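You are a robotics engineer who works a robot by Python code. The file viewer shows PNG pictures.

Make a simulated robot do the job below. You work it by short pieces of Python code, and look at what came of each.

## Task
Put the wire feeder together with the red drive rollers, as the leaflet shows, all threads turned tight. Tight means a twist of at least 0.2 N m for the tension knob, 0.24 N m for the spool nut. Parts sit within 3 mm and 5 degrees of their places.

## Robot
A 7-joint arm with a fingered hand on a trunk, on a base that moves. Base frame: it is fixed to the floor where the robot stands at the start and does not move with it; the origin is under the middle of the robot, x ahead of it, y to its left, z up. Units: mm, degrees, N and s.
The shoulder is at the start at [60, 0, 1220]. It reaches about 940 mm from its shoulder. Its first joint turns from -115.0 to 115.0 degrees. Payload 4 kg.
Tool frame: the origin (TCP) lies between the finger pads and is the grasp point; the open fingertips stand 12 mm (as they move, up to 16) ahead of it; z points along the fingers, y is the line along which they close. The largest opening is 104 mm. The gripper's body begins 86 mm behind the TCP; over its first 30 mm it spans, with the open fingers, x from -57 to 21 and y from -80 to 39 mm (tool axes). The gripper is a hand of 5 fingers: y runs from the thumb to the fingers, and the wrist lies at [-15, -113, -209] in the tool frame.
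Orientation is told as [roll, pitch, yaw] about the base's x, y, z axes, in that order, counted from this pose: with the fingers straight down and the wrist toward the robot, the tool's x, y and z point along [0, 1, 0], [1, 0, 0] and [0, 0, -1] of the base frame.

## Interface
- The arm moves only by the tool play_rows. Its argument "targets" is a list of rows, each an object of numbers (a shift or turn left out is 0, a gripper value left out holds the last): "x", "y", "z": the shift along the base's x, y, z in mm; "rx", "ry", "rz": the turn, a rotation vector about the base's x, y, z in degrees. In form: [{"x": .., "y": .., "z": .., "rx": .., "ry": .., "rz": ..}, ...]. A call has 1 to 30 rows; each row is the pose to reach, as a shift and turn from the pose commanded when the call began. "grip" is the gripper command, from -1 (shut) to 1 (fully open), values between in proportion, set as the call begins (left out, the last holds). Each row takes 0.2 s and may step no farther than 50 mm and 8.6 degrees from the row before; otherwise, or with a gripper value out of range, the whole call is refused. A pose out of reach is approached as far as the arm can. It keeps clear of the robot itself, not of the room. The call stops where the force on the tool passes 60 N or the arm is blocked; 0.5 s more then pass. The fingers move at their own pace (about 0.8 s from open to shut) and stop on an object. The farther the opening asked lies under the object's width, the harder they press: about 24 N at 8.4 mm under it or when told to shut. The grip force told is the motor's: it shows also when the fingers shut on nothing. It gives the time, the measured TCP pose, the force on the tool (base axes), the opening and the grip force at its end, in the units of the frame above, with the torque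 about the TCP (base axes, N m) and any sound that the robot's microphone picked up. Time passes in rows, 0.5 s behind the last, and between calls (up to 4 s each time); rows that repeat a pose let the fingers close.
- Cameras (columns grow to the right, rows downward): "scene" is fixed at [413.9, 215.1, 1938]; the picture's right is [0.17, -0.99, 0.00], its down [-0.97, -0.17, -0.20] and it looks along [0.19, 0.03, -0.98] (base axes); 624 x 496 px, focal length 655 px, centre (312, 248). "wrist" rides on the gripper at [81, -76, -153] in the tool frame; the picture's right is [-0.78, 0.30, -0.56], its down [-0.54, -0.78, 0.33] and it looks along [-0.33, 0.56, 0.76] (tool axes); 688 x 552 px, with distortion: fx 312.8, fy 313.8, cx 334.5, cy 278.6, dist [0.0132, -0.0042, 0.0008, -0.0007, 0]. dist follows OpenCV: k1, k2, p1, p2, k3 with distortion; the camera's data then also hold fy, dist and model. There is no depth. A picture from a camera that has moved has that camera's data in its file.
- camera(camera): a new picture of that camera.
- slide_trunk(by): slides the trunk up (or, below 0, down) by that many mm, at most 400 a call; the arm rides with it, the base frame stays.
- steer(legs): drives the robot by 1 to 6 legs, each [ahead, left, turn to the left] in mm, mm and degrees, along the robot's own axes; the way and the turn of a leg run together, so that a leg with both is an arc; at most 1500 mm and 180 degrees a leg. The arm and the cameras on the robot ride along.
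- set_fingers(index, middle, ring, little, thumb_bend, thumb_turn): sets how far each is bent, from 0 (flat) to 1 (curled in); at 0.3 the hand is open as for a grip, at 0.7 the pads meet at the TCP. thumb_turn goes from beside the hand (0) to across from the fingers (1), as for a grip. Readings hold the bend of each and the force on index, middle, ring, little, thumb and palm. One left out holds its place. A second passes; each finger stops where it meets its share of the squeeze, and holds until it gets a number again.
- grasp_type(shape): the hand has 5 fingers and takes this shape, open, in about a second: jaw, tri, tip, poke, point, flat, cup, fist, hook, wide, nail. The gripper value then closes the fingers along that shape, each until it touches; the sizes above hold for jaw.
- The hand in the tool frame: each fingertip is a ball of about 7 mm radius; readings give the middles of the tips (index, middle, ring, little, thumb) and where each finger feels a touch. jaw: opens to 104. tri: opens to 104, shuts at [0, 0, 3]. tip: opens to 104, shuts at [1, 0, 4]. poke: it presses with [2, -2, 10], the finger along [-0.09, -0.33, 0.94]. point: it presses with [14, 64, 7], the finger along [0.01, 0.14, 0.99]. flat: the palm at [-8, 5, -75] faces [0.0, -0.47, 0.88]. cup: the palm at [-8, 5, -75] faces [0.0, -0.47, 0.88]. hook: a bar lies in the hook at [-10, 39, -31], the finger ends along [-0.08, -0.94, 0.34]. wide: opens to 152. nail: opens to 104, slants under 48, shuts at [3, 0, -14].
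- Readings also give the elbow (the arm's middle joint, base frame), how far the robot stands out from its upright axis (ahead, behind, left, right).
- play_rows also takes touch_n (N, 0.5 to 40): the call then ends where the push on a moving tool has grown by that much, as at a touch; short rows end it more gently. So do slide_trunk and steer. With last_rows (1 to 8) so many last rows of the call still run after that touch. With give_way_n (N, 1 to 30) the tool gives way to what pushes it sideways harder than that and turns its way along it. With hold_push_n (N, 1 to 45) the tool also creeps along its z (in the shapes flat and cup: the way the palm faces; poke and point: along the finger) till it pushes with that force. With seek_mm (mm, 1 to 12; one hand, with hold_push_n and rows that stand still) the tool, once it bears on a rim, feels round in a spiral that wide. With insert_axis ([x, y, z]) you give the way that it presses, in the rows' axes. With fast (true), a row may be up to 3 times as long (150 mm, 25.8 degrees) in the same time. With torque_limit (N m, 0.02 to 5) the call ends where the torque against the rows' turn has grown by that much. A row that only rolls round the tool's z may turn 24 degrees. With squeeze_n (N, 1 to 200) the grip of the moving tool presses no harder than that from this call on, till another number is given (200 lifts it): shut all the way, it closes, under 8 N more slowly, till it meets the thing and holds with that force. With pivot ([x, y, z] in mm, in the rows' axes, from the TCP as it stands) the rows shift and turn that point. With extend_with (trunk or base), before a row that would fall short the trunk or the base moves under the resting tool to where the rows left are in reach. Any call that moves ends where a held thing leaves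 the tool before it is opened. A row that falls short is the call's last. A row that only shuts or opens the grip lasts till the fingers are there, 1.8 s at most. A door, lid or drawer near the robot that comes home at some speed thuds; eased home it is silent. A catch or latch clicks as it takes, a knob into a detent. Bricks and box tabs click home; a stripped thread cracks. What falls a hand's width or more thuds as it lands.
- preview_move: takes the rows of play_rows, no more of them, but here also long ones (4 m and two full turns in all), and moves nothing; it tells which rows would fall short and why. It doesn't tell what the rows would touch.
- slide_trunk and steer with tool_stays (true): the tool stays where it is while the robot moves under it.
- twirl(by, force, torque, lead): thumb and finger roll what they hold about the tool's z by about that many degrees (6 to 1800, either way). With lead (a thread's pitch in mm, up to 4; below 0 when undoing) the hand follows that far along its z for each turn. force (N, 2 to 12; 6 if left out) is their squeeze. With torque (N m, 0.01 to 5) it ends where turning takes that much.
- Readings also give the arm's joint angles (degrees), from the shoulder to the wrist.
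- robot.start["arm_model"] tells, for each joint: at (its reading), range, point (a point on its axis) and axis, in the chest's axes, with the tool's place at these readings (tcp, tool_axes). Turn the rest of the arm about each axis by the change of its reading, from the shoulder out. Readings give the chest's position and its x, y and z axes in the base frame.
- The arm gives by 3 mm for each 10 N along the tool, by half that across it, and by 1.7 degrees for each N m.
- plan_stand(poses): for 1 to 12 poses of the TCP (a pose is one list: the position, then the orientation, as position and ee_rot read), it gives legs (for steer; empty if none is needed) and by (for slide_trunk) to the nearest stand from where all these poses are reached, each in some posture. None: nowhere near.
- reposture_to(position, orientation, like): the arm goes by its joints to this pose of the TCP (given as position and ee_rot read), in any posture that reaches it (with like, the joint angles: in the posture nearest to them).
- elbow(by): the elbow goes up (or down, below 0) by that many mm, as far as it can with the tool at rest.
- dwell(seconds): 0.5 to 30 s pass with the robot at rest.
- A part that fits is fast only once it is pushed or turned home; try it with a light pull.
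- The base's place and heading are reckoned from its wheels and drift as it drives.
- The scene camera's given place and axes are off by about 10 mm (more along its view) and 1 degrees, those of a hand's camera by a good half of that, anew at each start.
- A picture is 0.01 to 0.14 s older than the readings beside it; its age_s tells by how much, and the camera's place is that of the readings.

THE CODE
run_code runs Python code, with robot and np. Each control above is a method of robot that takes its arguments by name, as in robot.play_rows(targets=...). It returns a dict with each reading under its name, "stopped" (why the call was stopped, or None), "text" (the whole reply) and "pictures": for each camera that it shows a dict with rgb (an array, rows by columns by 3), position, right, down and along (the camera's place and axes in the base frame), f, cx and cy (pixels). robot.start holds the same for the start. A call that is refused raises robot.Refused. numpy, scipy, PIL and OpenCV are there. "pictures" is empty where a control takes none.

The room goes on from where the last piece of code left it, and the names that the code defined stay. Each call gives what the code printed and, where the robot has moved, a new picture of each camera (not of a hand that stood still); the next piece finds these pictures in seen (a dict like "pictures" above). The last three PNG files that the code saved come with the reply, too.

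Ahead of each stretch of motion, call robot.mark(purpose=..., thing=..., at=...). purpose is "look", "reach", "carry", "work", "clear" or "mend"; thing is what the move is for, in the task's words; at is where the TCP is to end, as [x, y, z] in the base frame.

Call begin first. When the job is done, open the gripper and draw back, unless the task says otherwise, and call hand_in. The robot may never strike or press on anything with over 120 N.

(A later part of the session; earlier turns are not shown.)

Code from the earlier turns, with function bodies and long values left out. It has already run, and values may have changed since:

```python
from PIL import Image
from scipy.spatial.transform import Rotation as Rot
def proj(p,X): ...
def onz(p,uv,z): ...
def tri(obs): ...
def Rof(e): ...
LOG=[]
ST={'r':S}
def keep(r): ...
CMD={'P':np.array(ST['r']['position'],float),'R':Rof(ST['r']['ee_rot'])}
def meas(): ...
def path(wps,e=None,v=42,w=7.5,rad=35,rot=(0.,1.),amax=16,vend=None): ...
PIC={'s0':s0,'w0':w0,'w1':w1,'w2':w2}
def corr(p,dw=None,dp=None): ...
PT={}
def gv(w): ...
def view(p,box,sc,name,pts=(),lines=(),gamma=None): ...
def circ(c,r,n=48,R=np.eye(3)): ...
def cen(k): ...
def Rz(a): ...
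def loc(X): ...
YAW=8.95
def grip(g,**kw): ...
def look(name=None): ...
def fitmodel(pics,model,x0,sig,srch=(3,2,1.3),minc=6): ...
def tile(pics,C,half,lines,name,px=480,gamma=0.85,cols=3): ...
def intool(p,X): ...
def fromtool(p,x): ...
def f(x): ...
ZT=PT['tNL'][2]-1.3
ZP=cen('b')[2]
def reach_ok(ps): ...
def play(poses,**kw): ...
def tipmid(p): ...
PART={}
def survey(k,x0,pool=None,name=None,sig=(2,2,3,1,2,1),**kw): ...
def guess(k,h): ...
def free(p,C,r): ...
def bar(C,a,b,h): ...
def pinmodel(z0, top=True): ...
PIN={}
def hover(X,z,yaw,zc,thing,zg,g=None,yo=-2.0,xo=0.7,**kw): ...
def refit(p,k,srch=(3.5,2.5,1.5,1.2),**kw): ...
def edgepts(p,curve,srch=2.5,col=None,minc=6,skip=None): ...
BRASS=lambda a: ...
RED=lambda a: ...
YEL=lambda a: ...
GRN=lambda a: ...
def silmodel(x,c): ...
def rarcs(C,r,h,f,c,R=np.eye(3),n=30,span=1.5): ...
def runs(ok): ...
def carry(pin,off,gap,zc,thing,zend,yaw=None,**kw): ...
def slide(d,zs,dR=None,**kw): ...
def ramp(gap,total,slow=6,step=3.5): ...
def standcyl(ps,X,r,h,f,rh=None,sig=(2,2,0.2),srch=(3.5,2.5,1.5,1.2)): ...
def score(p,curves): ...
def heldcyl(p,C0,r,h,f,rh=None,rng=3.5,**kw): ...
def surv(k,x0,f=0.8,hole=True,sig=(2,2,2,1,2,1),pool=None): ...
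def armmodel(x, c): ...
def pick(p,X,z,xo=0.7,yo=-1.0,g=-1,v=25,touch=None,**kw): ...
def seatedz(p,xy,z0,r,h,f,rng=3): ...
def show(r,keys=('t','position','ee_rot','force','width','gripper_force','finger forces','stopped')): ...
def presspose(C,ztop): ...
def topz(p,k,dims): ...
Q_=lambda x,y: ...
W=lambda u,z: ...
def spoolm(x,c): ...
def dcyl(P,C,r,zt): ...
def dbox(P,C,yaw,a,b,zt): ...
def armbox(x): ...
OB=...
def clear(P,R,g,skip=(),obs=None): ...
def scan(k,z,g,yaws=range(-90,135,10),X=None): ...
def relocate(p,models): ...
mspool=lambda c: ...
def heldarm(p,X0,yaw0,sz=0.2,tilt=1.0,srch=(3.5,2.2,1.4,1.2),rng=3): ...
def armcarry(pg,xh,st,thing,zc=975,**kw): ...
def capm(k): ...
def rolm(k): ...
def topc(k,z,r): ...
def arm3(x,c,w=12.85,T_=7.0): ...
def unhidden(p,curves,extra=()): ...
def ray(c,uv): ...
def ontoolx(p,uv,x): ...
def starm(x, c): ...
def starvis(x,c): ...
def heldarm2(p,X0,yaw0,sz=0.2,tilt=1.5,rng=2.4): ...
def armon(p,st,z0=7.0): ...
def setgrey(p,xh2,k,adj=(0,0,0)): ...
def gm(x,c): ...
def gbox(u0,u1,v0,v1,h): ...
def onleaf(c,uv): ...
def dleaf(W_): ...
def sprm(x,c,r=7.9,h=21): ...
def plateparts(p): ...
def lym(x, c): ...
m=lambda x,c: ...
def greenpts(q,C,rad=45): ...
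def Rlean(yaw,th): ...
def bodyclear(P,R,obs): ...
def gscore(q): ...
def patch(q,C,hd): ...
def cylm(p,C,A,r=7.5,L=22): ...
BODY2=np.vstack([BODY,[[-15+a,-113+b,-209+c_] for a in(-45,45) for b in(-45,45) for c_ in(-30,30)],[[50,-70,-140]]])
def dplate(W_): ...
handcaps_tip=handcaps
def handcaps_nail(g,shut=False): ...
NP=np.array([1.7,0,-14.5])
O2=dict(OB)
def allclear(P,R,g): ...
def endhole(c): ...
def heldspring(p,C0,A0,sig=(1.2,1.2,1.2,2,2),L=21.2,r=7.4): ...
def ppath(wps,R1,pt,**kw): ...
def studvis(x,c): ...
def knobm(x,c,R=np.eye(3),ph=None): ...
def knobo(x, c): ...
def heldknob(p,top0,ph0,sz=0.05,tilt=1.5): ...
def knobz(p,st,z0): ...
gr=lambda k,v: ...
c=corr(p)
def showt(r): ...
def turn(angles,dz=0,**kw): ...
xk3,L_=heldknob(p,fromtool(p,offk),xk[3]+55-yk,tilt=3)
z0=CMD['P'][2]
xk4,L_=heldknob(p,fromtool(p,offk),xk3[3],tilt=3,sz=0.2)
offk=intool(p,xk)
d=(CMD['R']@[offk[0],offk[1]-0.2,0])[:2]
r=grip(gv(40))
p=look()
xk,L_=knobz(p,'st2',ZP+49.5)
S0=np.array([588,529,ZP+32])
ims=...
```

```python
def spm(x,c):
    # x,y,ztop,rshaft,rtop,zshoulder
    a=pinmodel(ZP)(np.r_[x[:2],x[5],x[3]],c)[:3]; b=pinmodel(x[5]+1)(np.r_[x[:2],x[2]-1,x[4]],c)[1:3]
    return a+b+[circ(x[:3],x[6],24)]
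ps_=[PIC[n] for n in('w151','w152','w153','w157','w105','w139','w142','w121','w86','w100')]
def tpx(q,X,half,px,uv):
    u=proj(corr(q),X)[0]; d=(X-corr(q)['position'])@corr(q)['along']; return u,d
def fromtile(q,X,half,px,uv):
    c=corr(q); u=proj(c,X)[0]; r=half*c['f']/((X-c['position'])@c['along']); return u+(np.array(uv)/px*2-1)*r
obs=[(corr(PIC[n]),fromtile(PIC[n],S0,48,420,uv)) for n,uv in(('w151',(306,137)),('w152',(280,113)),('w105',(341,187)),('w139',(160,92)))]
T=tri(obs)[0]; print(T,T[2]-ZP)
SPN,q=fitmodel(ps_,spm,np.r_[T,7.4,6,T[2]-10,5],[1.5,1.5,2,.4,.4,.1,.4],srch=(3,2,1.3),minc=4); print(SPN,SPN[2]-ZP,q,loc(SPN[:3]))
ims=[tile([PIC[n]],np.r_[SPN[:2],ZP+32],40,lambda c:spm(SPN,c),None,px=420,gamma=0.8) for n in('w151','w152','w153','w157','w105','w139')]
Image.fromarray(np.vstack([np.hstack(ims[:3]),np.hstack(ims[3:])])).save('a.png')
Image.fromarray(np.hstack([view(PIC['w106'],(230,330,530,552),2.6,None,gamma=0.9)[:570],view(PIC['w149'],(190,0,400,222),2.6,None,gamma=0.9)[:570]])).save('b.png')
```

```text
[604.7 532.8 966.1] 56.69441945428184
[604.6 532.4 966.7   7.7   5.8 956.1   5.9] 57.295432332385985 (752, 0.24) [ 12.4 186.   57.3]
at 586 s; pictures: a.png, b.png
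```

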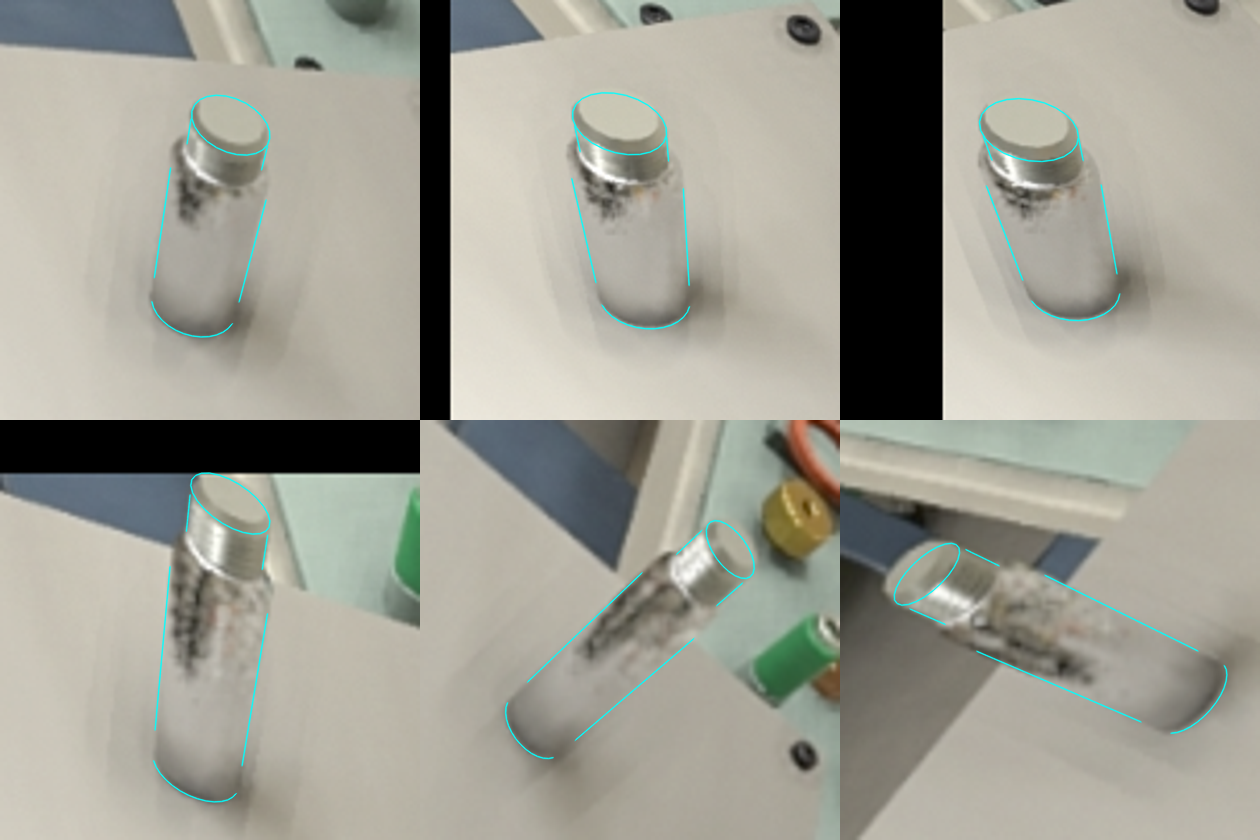

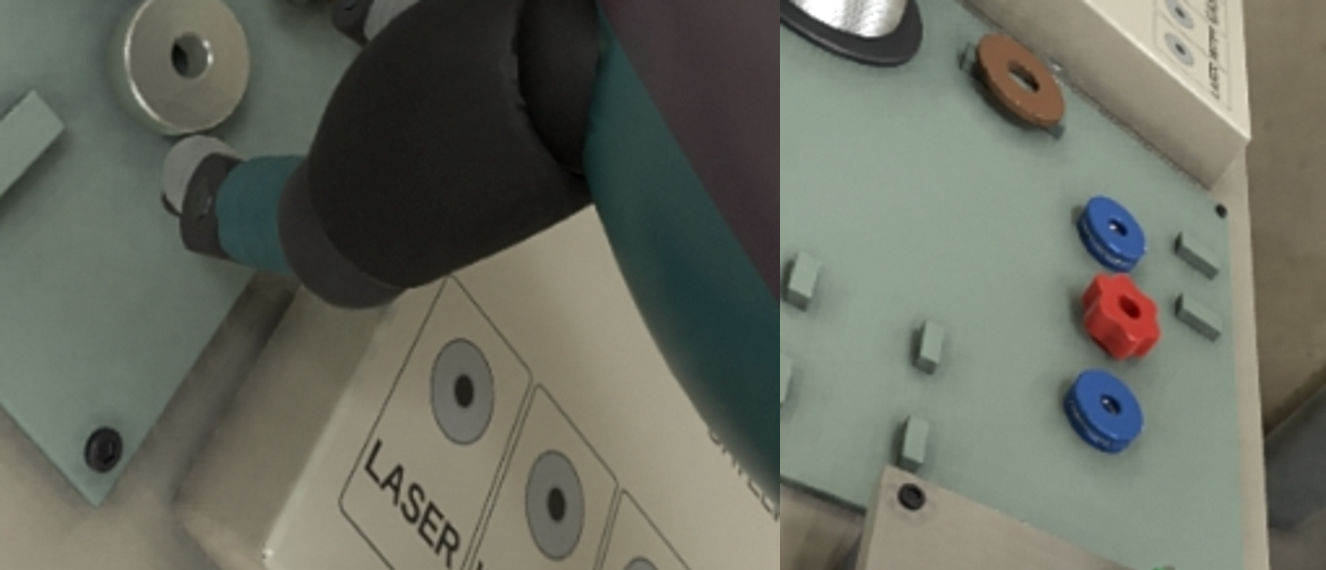

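```python
T=tri([(corr(PIC['w106']),(332.6,543)),(corr(PIC['w149']),(370.3,52.6))]); print(T,loc(T[0]),T[0][2]-ZT)
BX=loc(T[0]); BZ=T[0][2]
def dctl(W_):
    L=(W_-cen('b'))@Rz(-YAW).T
    return np.linalg.norm(np.c_[np.maximum(0,np.maximum(BX[0]-L[:,0],L[:,0]-BX[0]-260)),np.maximum(0,L[:,1]-BX[1]-2),np.maximum(0,W_[:,2]-BZ-3)],axis=1)
OB['ctl']=dctl; O2['ctl']=dctl
m=lambda x,c:rarcs(x[:3],x[3],x[4],0.3,c)+[circ(x[:3],x[5],24)]
DS,q=fitmodel([PIC[n] for n in('w149','w0','w1','w133')],m,PART['disc'],[1.5,1.5,1.5,.5,1,.4],srch=(2.5,1.6,1.2)); print(DS,DS[2]-ZT,q,loc(DS[:3]))
def handcaps_tri(g):
    I=[((8.5,g,4),7),((9,g+7,-11),8.5),((10,.55*g+24,-35),9.5),((11,29,-79),11)]
    M=[((-9,g,4),7),((-9,g+8,-11),8.5),((-9,.55*g+26,-33),9.5),((-9,30,-75),11)]
    out=[h for h in handcaps_tip(g) if h[0] in('thumb','ring','little')]
    for nm,F_ in(('index',I),('middle',M)):
        for (a,ra),(b,rb) in zip(F_,F_[1:]):
            for s in np.linspace(0,1,6): out.append((nm,np.array(a)+(np.array(b)-np.array(a))*s,ra+(rb-ra)*s))
    return out
handcaps=handcaps_tri
def dbar(W_):
    L=(W_-DS[:3])@Rz(-YAW).T
    return np.linalg.norm(np.c_[np.maximum(0,np.abs(L[:,0]+1)-29),np.maximum(0,np.abs(L[:,1])-6),np.maximum(0,W_[:,2]-ZT-8)],axis=1)
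OB['bar']=dbar
for yaw in(-100,-81,-60,-45,60,70,80,90,99,110,120):
    P=np.r_[DS[:2],ZT+13]; R=Rof([0,0,yaw]); print(yaw,clear(P,R,36,('disc','tray')),clear(P,R,29,('disc','tray')),min((round(float(f(BODY2@R.T+P).min()),1),k) for k,f in O2.items()))
```

```text
(array([ 613.1, -114.8,  899. ]), [array([-0.5,  0.1]), array([-0. , -0.2])]) [ -79.9 -454.6  -10.4] 32.602286350183704
[737.  -34.  878.1  24.2   3.8   8. ] 11.68760515843951 (231, 0.17) [  55.1 -394.1  -31.3]
-100 (5.5, 'ctl', 'index') (10.2, 'ctl', 'index') (60.6, 'spool')
-81 (4.4, 'ctl', 'middle') (9.3, 'ctl', 'middle') (60.0, 'spool')
-60 (4.2, 'ctl', 'middle') (8.8, 'ctl', 'middle') (59.3, 'spool')
-45 (7.8, 'ctl', 'middle') (5.5, 'bar', 'index') (56.2, 'spool')
60 (-0.2, 'spool', 'ring') (-0.2, 'spool', 'ring') (54.9, 'spool')
70 (0.9, 'spool', 'ring') (0.9, 'spool', 'ring') (54.9, 'spool')
80 (3.9, 'spool', 'ring') (3.9, 'spool', 'ring') (54.9, 'spool')
90 (4.9, 'ctl', 'thumb') (5.6, 'spool', 'little') (54.9, 'spool')
99 (4.3, 'ctl', 'thumb') (6.4, 'spool', 'little') (54.9, 'spool')
110 (5.1, 'ctl', 'thumb') (8.5, 'spool', 'little') (54.9, 'spool')
120 (7.2, 'ctl', 'thumb') (9.9, 'spool', 'little') (54.9, 'spool')
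at 586 s; pictures: none, as the robot has not moved
```

```python
OFF=np.array([-0.5,0.3,0])
R=Rof([0,0,110]); tg=np.r_[DS[:2],ZT+42]-R@[0,-1.0,0]
robot.mark(purpose='reach',thing='brake disc',at=[float(tg[0]),float(tg[1]),ZT+13.3])
ps=path([np.r_[CMD['P'][:2],992],[tg[0],tg[1],962],tg-OFF],[0,0,110],42,7.5,30,(0.1,0.88),16); reach_ok(ps)
print(len(ps),min(clear(P,R_,36,('disc','tray','plate')) for P,R_ in ps))
r=play(ps,grip=gv(59)); show(r); print(r['joint angles'],r['fingertips'])
p=look()
X,L_=standcyl([p],DS,24.2,3.8,0.3,8.0,sig=(2,2,0.02)); print(intool(p,X))
view(p,(200,250,420,470),4.5,'a.png',gamma=0.7,lines=L_(corr(p)))
```

```text
17 (15.2, 'ctl', 'thumb')
{'t': 590.2, 'position': [736.5, -33.9, 908.3], 'ee_rot': [0.0, 0.1, 109.9], 'force': [-0.1, 0.6, 0.1], 'width': 57.8, 'gripper_force': 0.0, 'finger forces': [0.0, 0.0, 0.0, 0.0, 0.0, 0.0], 'stopped': None}
[18.5, 76.4, -13.0, 46.5, -142.0, -88.1, 33.5] [[8.8, 36.1, 3.9], [-8.9, 36.7, 4.4], [-24.6, -7.3, -55.2], [-36.6, -7.3, -61.6], [0.2, -36.6, 2.8]]
w163 leaf 19 ['pNR', 'pFR', 'pNL', 'tNL', 'tNR'] rms 0.24 TCP [736.3 -33.  909.4] -cmd [-0.8  0.4  1. ] ee [  0.2   0.1 109.8]
standing [737.  -32.9 878.1] (70, 0.17) moved [-0.   1.1 -0. ]
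[-0.7 -0.2 31.3]
at 590 s; pictures: scene, wrist, a.png
```

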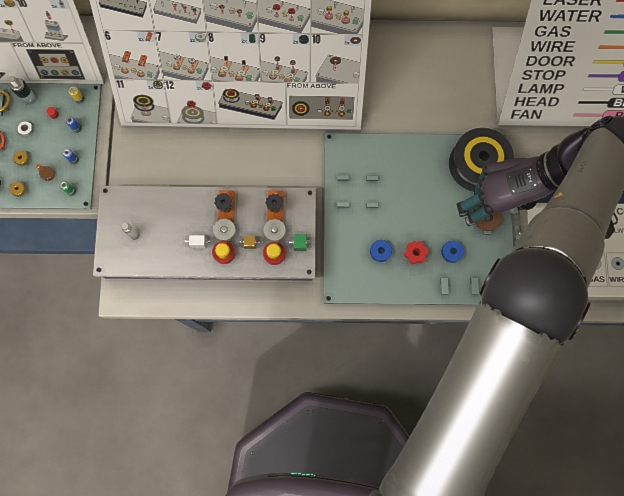

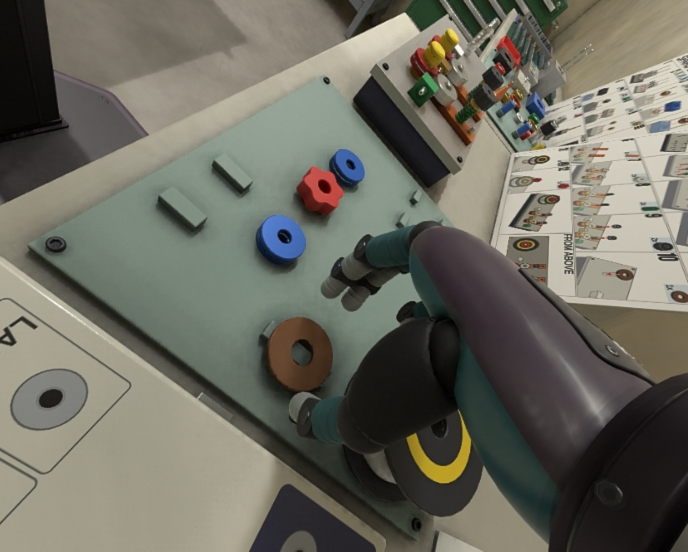

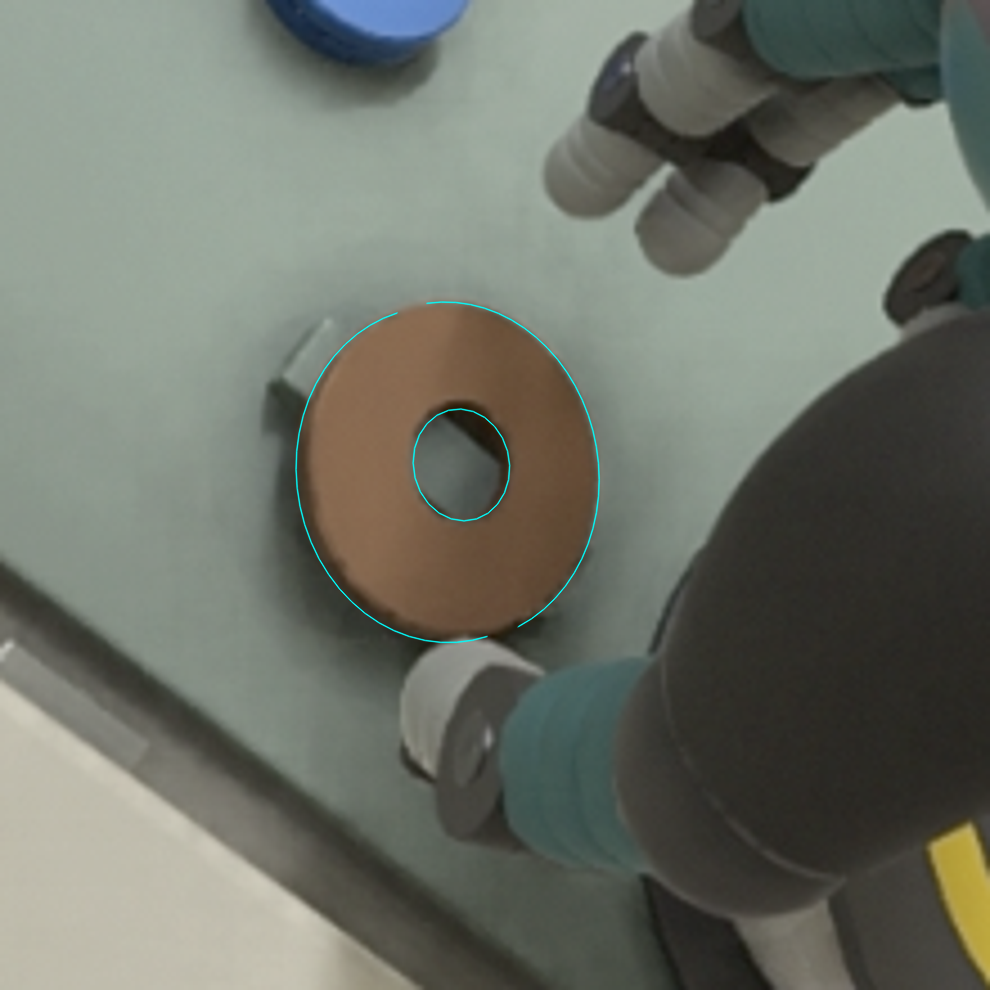

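```python
m=lambda x,c:rarcs(x[:3],x[3],x[4],0.3,c)+[circ(x[:3],x[5],24)]
DS2,q=fitmodel([p]+[PIC[n] for n in('w149','w0','w1','w133')],m,np.r_[X,24.2,3.5,8.2],[1.5,1.5,1.5,.5,1,.6],srch=(3,2,1.3)); print(DS2,DS2[2]-ZT,q)
x,q=fitmodel([p],m,DS2,[1.5,1.5,.02,.3,1,.6],srch=(3,2,1.3)); print(x,q,intool(p,x))
a=view(p,(255,305,345,400),9,None,gamma=0.7,lines=m(x,corr(p))); b=view(p,(255,305,345,400),9,None,gamma=0.7)
Image.fromarray(np.hstack([a,b])).save('a.png')
ims=[tile([PIC[n]],DS2[:3],36,lambda c:m(DS2,c),None,px=500,gamma=0.6) for n in('w149','w134','w135')]
Image.fromarray(np.hstack(ims)).save('b.png')
```

```text
[736.7 -33.4 879.   23.8   4.4   8.5] 12.600010307193998 (312, 0.21)
[736.6 -33.3 879.   24.   -0.3   8.5] (81, 0.2) [-0.2 -0.4 30.4]
at 590 s; pictures: a.png, b.png
```

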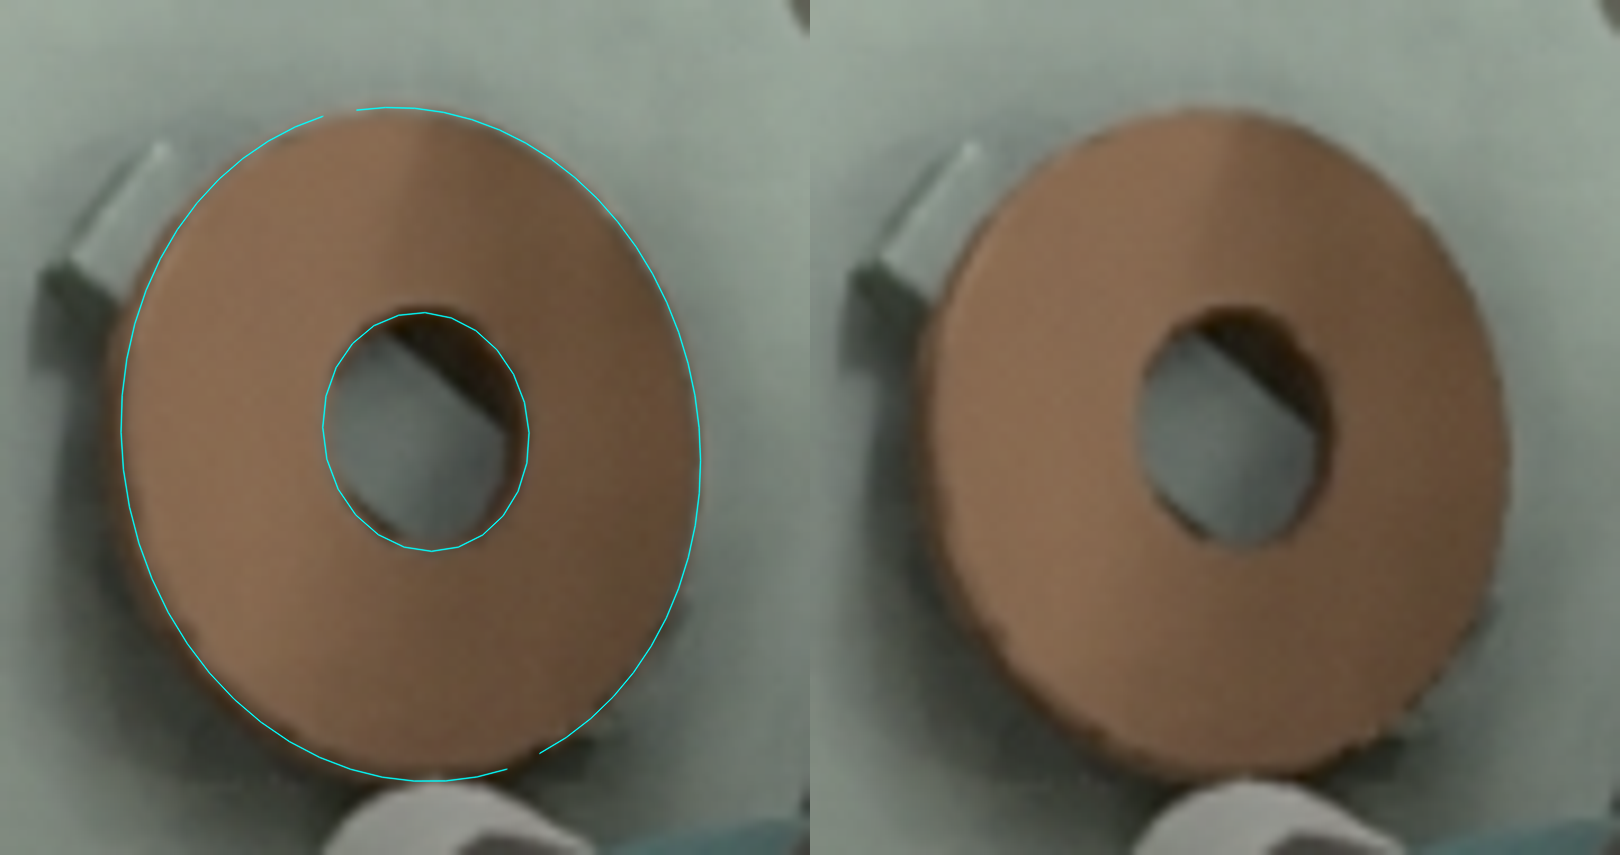

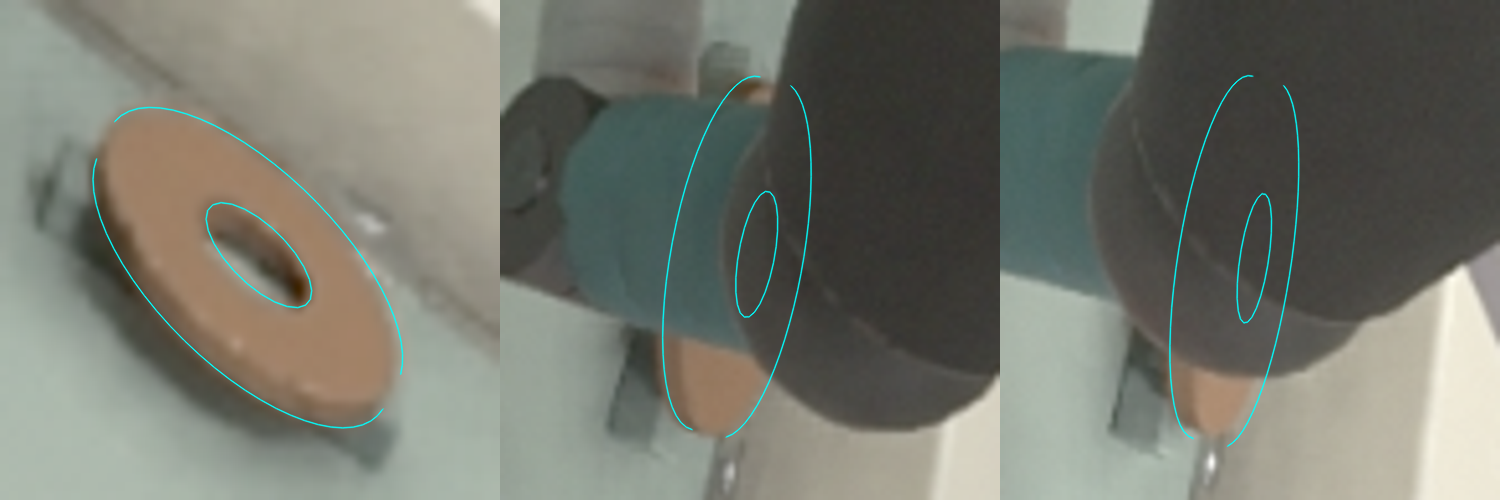

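```python
X=np.array([736.9,-33.1,ZT+11.8]); o=intool(p,X); print(o)
d=(CMD['R']@[o[0]-0.0,o[1]+0.6,0])[:2]; H=(p['P'][2]+908.3)/2-(ZT+13.3)
r=slide(d,[5,12,19,H-4,H-1.5,H],touch_n=3); show(r)
assert not r['stopped']
r=play([(CMD['P'],CMD['R'])]*4,grip=-1,squeeze_n=5); show(r); print(r['fingertips'],r.get('touch'))
p1=look()
def helddisc(p,top0,tilt=2,sz=0.1):
    def full(x,c):
        R=Rot.from_euler('xy',x[3:5],degrees=True).as_matrix(); return [circ(x[:3],24.0,64,R),circ(x[:3],8.4,28,R)]
    c=corr(p); x0=np.r_[top0,0,0]; ex=[(fromtool(p,p['tips'][i]),8) for i in(0,1)]
    sel=[(k,g) for k,ok in enumerate(unhidden(p,full(x0,c),ex)) for g in runs(ok)]; m=lambda x,c:[full(x,c)[k][g] for k,g in sel]
    x0=max([x0+[a,b,0,0,0] for a in np.arange(-2,2.1,.5) for b in np.arange(-2,2.1,.5)],key=lambda x:score(p,m(x,c)))
    x,q=fitmodel([p],m,x0,[2,2,sz,tilt,tilt],srch=(2,1.5,1.2),minc=4); print('disc top',x,q,'in tool',intool(p,x)); return x,(lambda c:m(x,c))
xd,L1=helddisc(p1,X); offd=intool(p1,xd)
robot.mark(purpose='carry',thing='brake disc',at=[604.6,532.4,ZP+14])
r=slide([0,0],[-2,-6,-11]); show(r); print(r['fingertips'],r.get('touch'))
pg=look(); xd2,L_=helddisc(pg,fromtool(pg,offd),tilt=4)
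Image.fromarray(np.hstack([tile([p1],xd[:3],36,L1,None,px=600,gamma=0.6),tile([pg],xd2[:3],36,L_,None,px=600,gamma=0.6)])).save('a.png')
```

```text
[-0.6 -0.3 31.2]
{'t': 592.1, 'position': [738.2, -31.9, 878.9], 'ee_rot': [0.0, 0.1, 109.9], 'force': [-0.7, -0.7, 0.4], 'width': 57.8, 'gripper_force': 0.1, 'finger forces': [0.0, 0.0, 0.0, 0.0, 0.1, 0.0], 'stopped': None}
{'t': 593.7, 'position': [738.2, -31.9, 878.7], 'ee_rot': [0.0, 0.1, 109.9], 'force': [-0.3, -0.4, 0.8], 'width': 41.6, 'gripper_force': 4.5, 'finger forces': [2.6, 2.5, 0.0, 0.0, 4.8, 0.0], 'stopped': None} mean force: [0.04, -0.13, 0.06]
[[7.4, 27.1, 4.6], [-9.3, 26.7, 4.5], [-25.4, -6.5, -62.1], [-35.4, -7.2, -68.2], [0.5, -29.6, 2.4]] [[6.5, 22.2, 3.9], [-8.1, 22.0, 3.5], None, None, [-0.8, -23.7, 2.9]]
w164 leaf 18 ['pFR', 'tFL', 'tNL', 'tNR'] rms 0.20 TCP [736.6 -31.3 880.3] -cmd [-1.   1.5  1.1] ee [  0.1   0.1 109.7]
disc top [736.  -30.8 878.2  -0.2   0.3] (72, 0.11) in tool [0.4 0.7 2.1]
{'t': 594.7, 'position': [737.8, -32.4, 888.8], 'ee_rot': [0.0, 0.2, 109.9], 'force': [-0.6, -0.4, -0.1], 'width': 41.6, 'gripper_force': 4.9, 'finger forces': [2.5, 2.5, 0.0, 0.1, 4.9, 0.0], 'stopped': None}
[[7.4, 27.1, 4.6], [-9.3, 26.7, 4.5], [-25.0, -6.1, -64.6], [-36.5, -6.3, -69.3], [0.5, -29.6, 2.4]] [[7.1, 21.7, 4.7], [-8.0, 21.8, 3.3], None, None, [-1.8, -24.5, 2.8]]
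w165 leaf 19 ['pFR', 'tNL', 'tNR'] rms 0.18 TCP [736.9 -31.6 890.3] -cmd [-0.7  1.2  0.1] ee [  0.1   0.1 109.7]
disc top [736.4 -31.  888.2  -0.5   0.8] (75, 0.14) in tool [0.3 0.8 2.1]
at 595 s; pictures: scene, wrist, a.png
```

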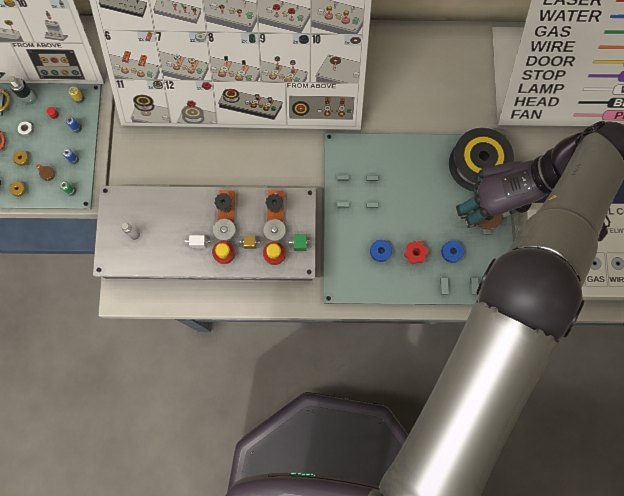

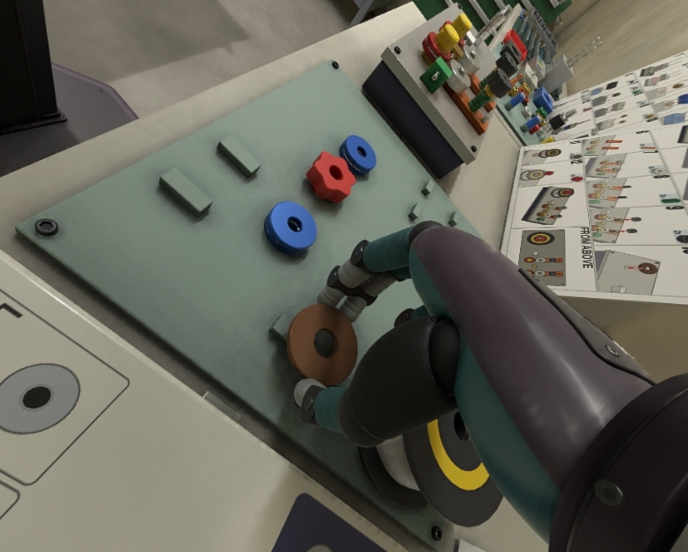

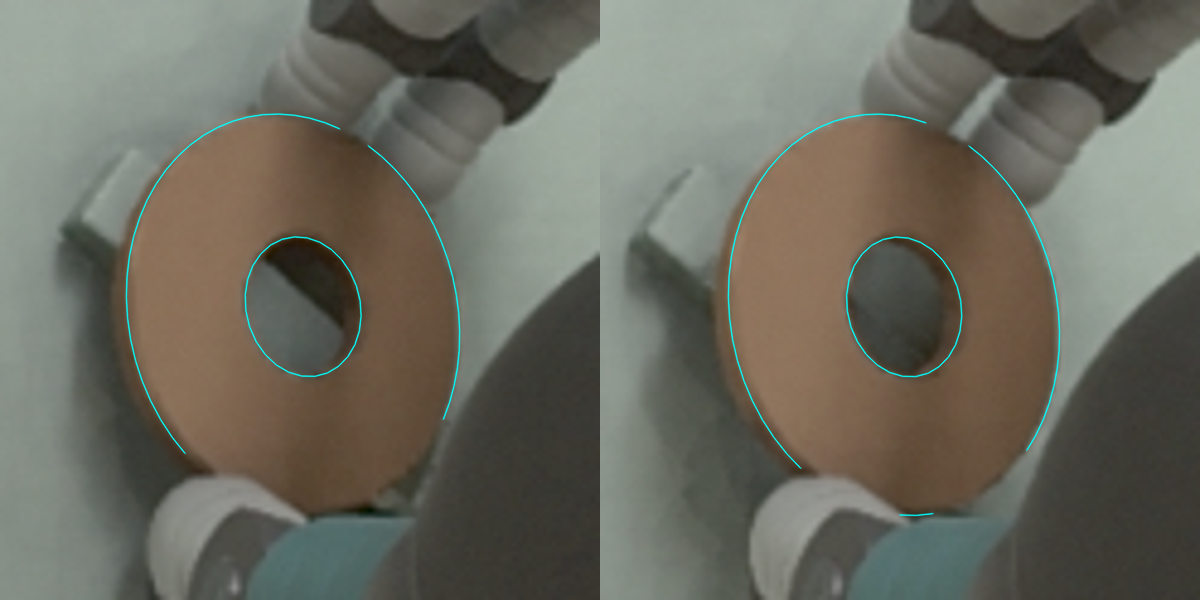

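```python
offd=intool(pg,xd2); OFF=np.array([0.3,-1.0,-1.2]); OB.pop('disc',None); O2.pop('disc',None)
p=carry(SPN,offd+[0,-0.4,3.8],5,992,'brake disc',ZP+14,yaw=75,v=34,amax=7)
assert not ST['r']['stopped']
xd3,L_=helddisc(p,fromtool(p,offd),tilt=4); print('to spindle',SPN[:3]-xd3[:3])
c=corr(p)
view(p,(230,270,400,430),6,'a.png',gamma=0.7,lines=L_(c)+spm(SPN,c))
```

```text
{'t': 597.0, 'position': [721.5, 48.4, 992.4], 'ee_rot': [0.3, -0.2, 103.2], 'force': [0.3, -0.5, 0.0], 'width': 22.1, 'gripper_force': 0.1, 'finger forces': [0.1, 0.1, 0.0, 0.0, 0.0, 0.0], 'stopped': 'stopped in row 10: the held thing left the tool; the commanded pose is now the measured one'} heard: thud
[9.0, 18.1, 3.7] [0.6, -19.5, 3.5] q [10.5, 59.3, -13.4, 67.2, -137.7, -81.6, 40.3]
w166 leaf 15 ['pNR', 'pFR', 'pFL', 'tNL'] rms 0.44 TCP [721.2  47.6 991.1] -cmd [-0.3 -0.8 -1.3] ee [  0.3  -0.1 103.3]
Traceback (most recent call last):
  File "code186", line 3, in <module>
    assert not ST['r']['stopped']
           ^^^^^^^^^^^^^^^^^^^^^^
AssertionError
at 597 s; pictures: scene, wrist
```

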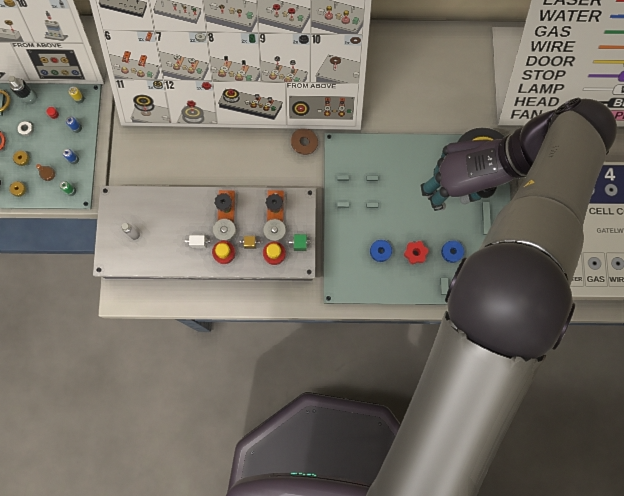

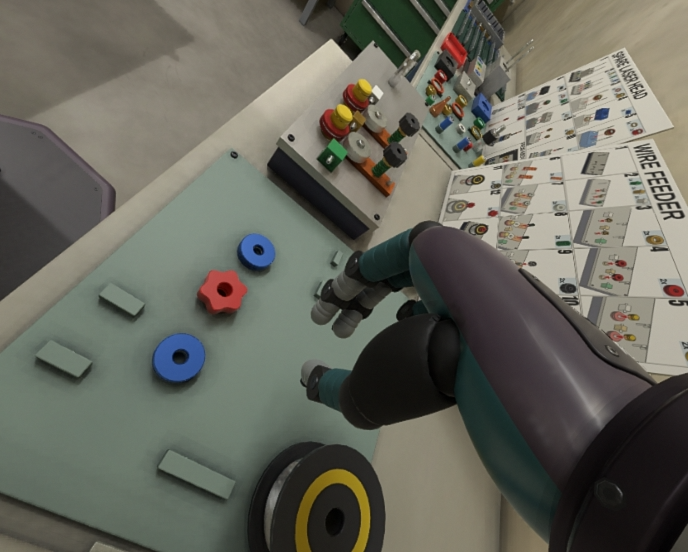

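```python
print(type(LOG[0]),len(LOG))
def L(i): 
    r=LOG[i]; return r if isinstance(r,dict) else r[-1]
for i in range(len(LOG)):
    r=L(i)
    if isinstance(r,dict) and r.get('stopped') and 'left the tool' in r['stopped']:
        for j in(i-1,i):
            q=L(j); print(j,{k:q.get(k) for k in('t','position','ee_rot','width','gripper_force','finger forces','joint angles','chest position','stopped')},[l for l in q['text'].split('\n') if 'heard' in l])
        print()
sc=robot.camera(camera='scene')['pictures']['scene']
Image.fromarray(sc['rgb']).crop((240,95,400,215)).resize((1120,840),Image.BICUBIC).save('b.png')
```

```text
<class 'dict'> 166
at 598 s; pictures: b.png
```

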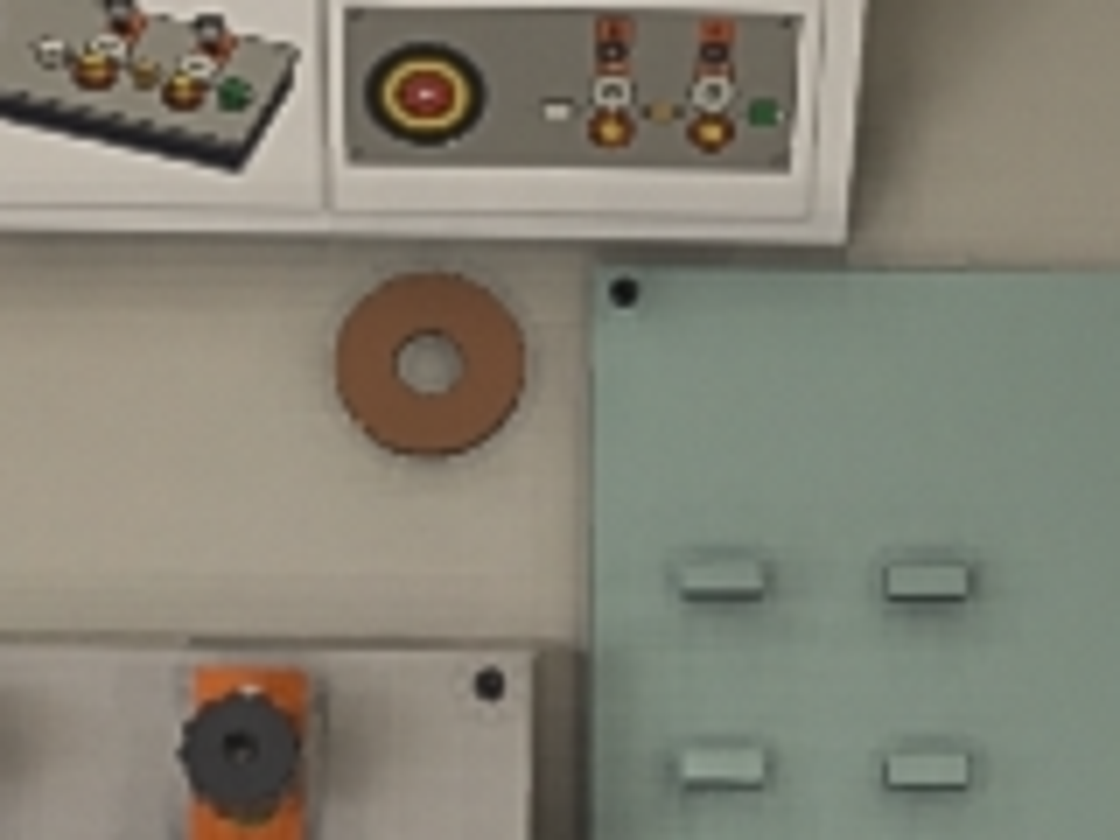

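```python
ZB=ZT-3
sc['name']=None; c=corr(sc)
print(loc(onz(c,(304.3,141.2),ZB+3.8)),'tray screw',loc(onz(c,(328.6,136.2),ZT+2)),loc(PT['tFL']),'tray edge',loc(onz(c,(324.2,150),ZT)),'leaflet foot',loc(onz(c,(300,129),ZB)))
XD=onz(c,(240+430/7-.5,95+364/7-.5),ZB+3.8)+(PT['tFL']-onz(c,(240+624/7-.5,95+292/7-.5),PT['tFL'][2]))*[1,1,0]; print(XD,loc(XD))
def dplate(W_):
    L=(W_-cen('b'))@Rz(-YAW).T; z=W_[:,2]-ZP
    b=lambda u0,u1,v0,v1,h:np.linalg.norm(np.c_[np.maximum(0,np.maximum(u0-L[:,0],L[:,0]-u1)),np.maximum(0,np.maximum(v0-L[:,1],L[:,1]-v1)),np.maximum(0,z-h)],axis=1)
    return np.min([b(-56,95,-105,249,0),b(-37,37,-58,58,23),b(-11,11,-92,92,23),b(-4,4,-101,101,18),b(-30,-7,-51,51,35),b(42,70,26,54,50),b(42,70,-54,-26,50),b(4.5,20.5,178,194,58),b(8,87,-53,53,8),b(74,81,-43,43,16)],axis=0)
OB['plate']=O2['plate']=dplate
def dtray(W_):
    L=(W_-cen('b'))@Rz(-YAW).T
    return np.linalg.norm(np.c_[np.maximum(0,L[:,0]-211),np.maximum(0,L[:,1]+123.5),np.maximum(0,W_[:,2]-ZT)],axis=1)
OB['tray']=dtray; OB['screw']=lambda W_:dcyl(W_,PT['tFL'],4.5,ZT+3)
handcaps=handcaps_nail
for yaw in(-110,-100,-81,-70,-62,-55,-45,99):
    R=Rof([0,0,yaw]); P=np.r_[XD[:2],ZB+7.3]-R@NP
    print(yaw,clear(P,R,32.5,('tray','screw')),clear(P,R,32.5,obs={k:OB[k] for k in('tray','screw')}),min((round(float(f(BODY2@R.T+P).min()),1),k) for k,f in O2.items()))
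```

```text
[191.1 -85.8 -42.2] tray screw [ 200.2 -127.9  -41. ] [ 200.7 -128.2  -41.6] tray edge [ 175.5 -120.3  -43. ] leaflet foot [215.2 -78.  -46. ]
[813.2 295.8 867.2] [181.6 -80.2 -42.2]
-110 (6.3, 'leaflet', 'thumb') (4.2, 'tray', 'index') (-26.5, 'leaflet')
-100 (14.1, 'leaflet', 'thumb') (2.8, 'tray', 'index') (-18.7, 'leaflet')
-81 (24.6, 'leaflet', 'index') (1.8, 'tray', 'index') (4.7, 'leaflet')
-70 (19.2, 'leaflet', 'index') (2.3, 'tray', 'index') (15.0, 'leaflet')
-62 (14.1, 'leaflet', 'index') (1.3, 'screw', 'index') (24.3, 'leaflet')
-55 (9.6, 'leaflet', 'index') (1.8, 'screw', 'index') (20.6, 'plate')
-45 (3.7, 'leaflet', 'index') (5.7, 'screw', 'index') (16.3, 'plate')
99 (0.8, 'leaflet', 'little') (0.5, 'tray', 'thumb') (15.7, 'leaflet')
at 598 s; pictures: none, as the robot has not moved
```

```python
R=Rof([0,0,-70]); Pp=np.r_[XD[:2],ZB+7.3]-R@NP; t=Pp+[0,0,50]
robot.mark(purpose='mend',thing='brake disc',at=[float(v) for v in Pp])
handcaps=handcaps_tri
ps=path([[t[0]-25,t[1]-45,975],[t[0],t[1],945],t],R,40,8.3,30,(0,0.85),14); reach_ok(ps)
cl=[allclear(P,R_,36) for P,R_ in ps]; print(len(ps),min(c_[0] for c_ in cl),min(c_[1] for c_ in cl),allclear(t,R,60)); handcaps=handcaps_nail
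assert min(c_[0] for c_ in cl)[0]>12 and min(c_[1] for c_ in cl)[0]>15 and len(ps)<=30
r=play(ps,grip=gv(52)); show(r); print(r['joint angles'])
r=keep(robot.grasp_type(shape='nail'))
r=play([(t-[0,0,z],R) for z in(0,0,3,10,19,26,29)],grip=gv(51)); show(r); print(r['fingertips'])
p=look(); xd,L_=helddisc(p,XD,tilt=0.1,sz=1.0); print(loc(xd[:3]),xd[2]-ZT)
view(p,(200,240,420,470),4.5,'a.png',gamma=0.7,lines=L_(corr(p)),pts=[fromtool(p,p['tips'][i]) for i in(0,4)])
```

```text
26 (27.4, 'screw', 'index') (40.0, 'leaflet') ((24.9, 'leaflet', 'index'), (40.0, 'leaflet'))
{'t': 603.8, 'position': [810.4, 293.8, 904.5], 'ee_rot': [-0.4, 0.1, -69.4], 'force': [0.3, -0.4, 0.3], 'width': 50.6, 'gripper_force': 0.0, 'finger forces': [0.1, 0.0, 0.1, 0.0, 0.1, 0.0], 'stopped': None}
[-30.1, 73.2, -8.2, 53.9, -32.8, 62.4, 114.7]
{'t': 607.3, 'position': [810.1, 293.0, 876.9], 'ee_rot': [-0.3, 0.0, -69.4], 'force': [0.3, 0.5, 0.0], 'width': 50.7, 'gripper_force': 0.0, 'finger forces': [0.0, 0.0, 0.0, 0.0, 0.0, 0.0], 'stopped': None}
[[-0.9, 32.9, -11.8], [-8.9, -4.9, -46.2], [-25.0, -6.4, -55.0], [-36.8, -9.3, -61.6], [0.8, -32.8, -12.7]]
w167 leaf 7 ['tFL', 'tNR'] rms 0.38 TCP [810.5 293.  876. ] -cmd [-1.1 -2.3 -1.2] ee [ -0.5  -0.  -69.4]
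disc top [814.4 296.1 863.5   0.   -0. ] (77, 0.15) in tool [ 4.9 -1.6 12.4]
[182.9 -80.1 -45.9] -2.8710171313956607
at 607 s; pictures: scene, wrist, a.png
```

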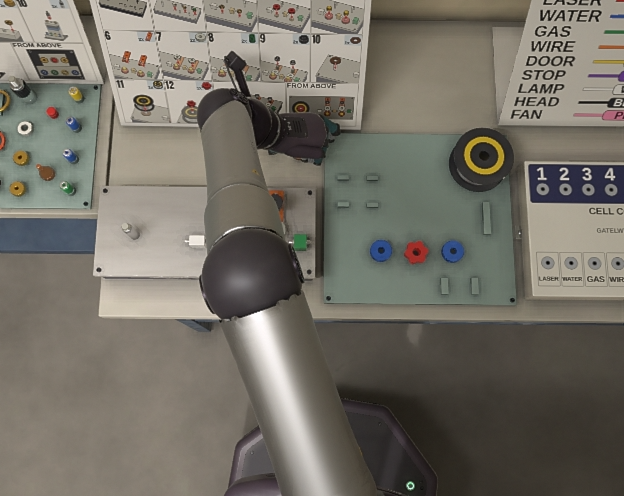

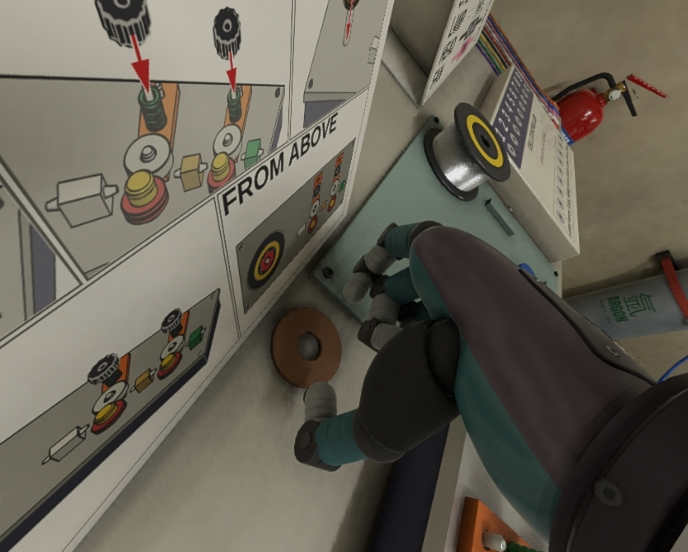

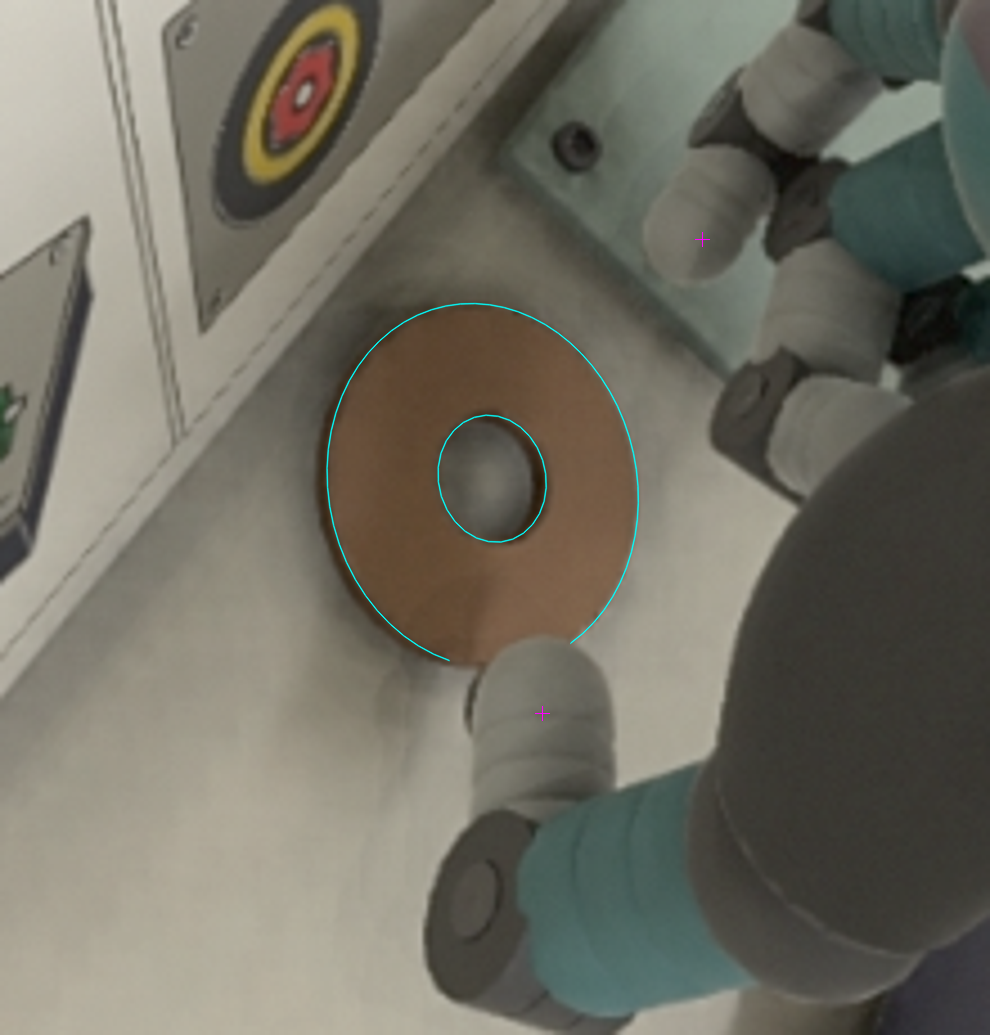

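```python
import inspect
np.set_printoptions(precision=2,suppress=True)
print(xd, p['name'], p['P'])
Image.fromarray(p['rgb']).resize((1376,1104),Image.BICUBIC).save('a.png')
s=robot.camera(camera='scene')['pictures']['scene']
Image.fromarray(s['rgb']).resize((1248,992),Image.BICUBIC).save('b.png')
```

```text
[814.4  296.08 863.49   0.01  -0.02] w167 [810.46 292.95 875.97]
at 607 s; pictures: a.png, b.png
```

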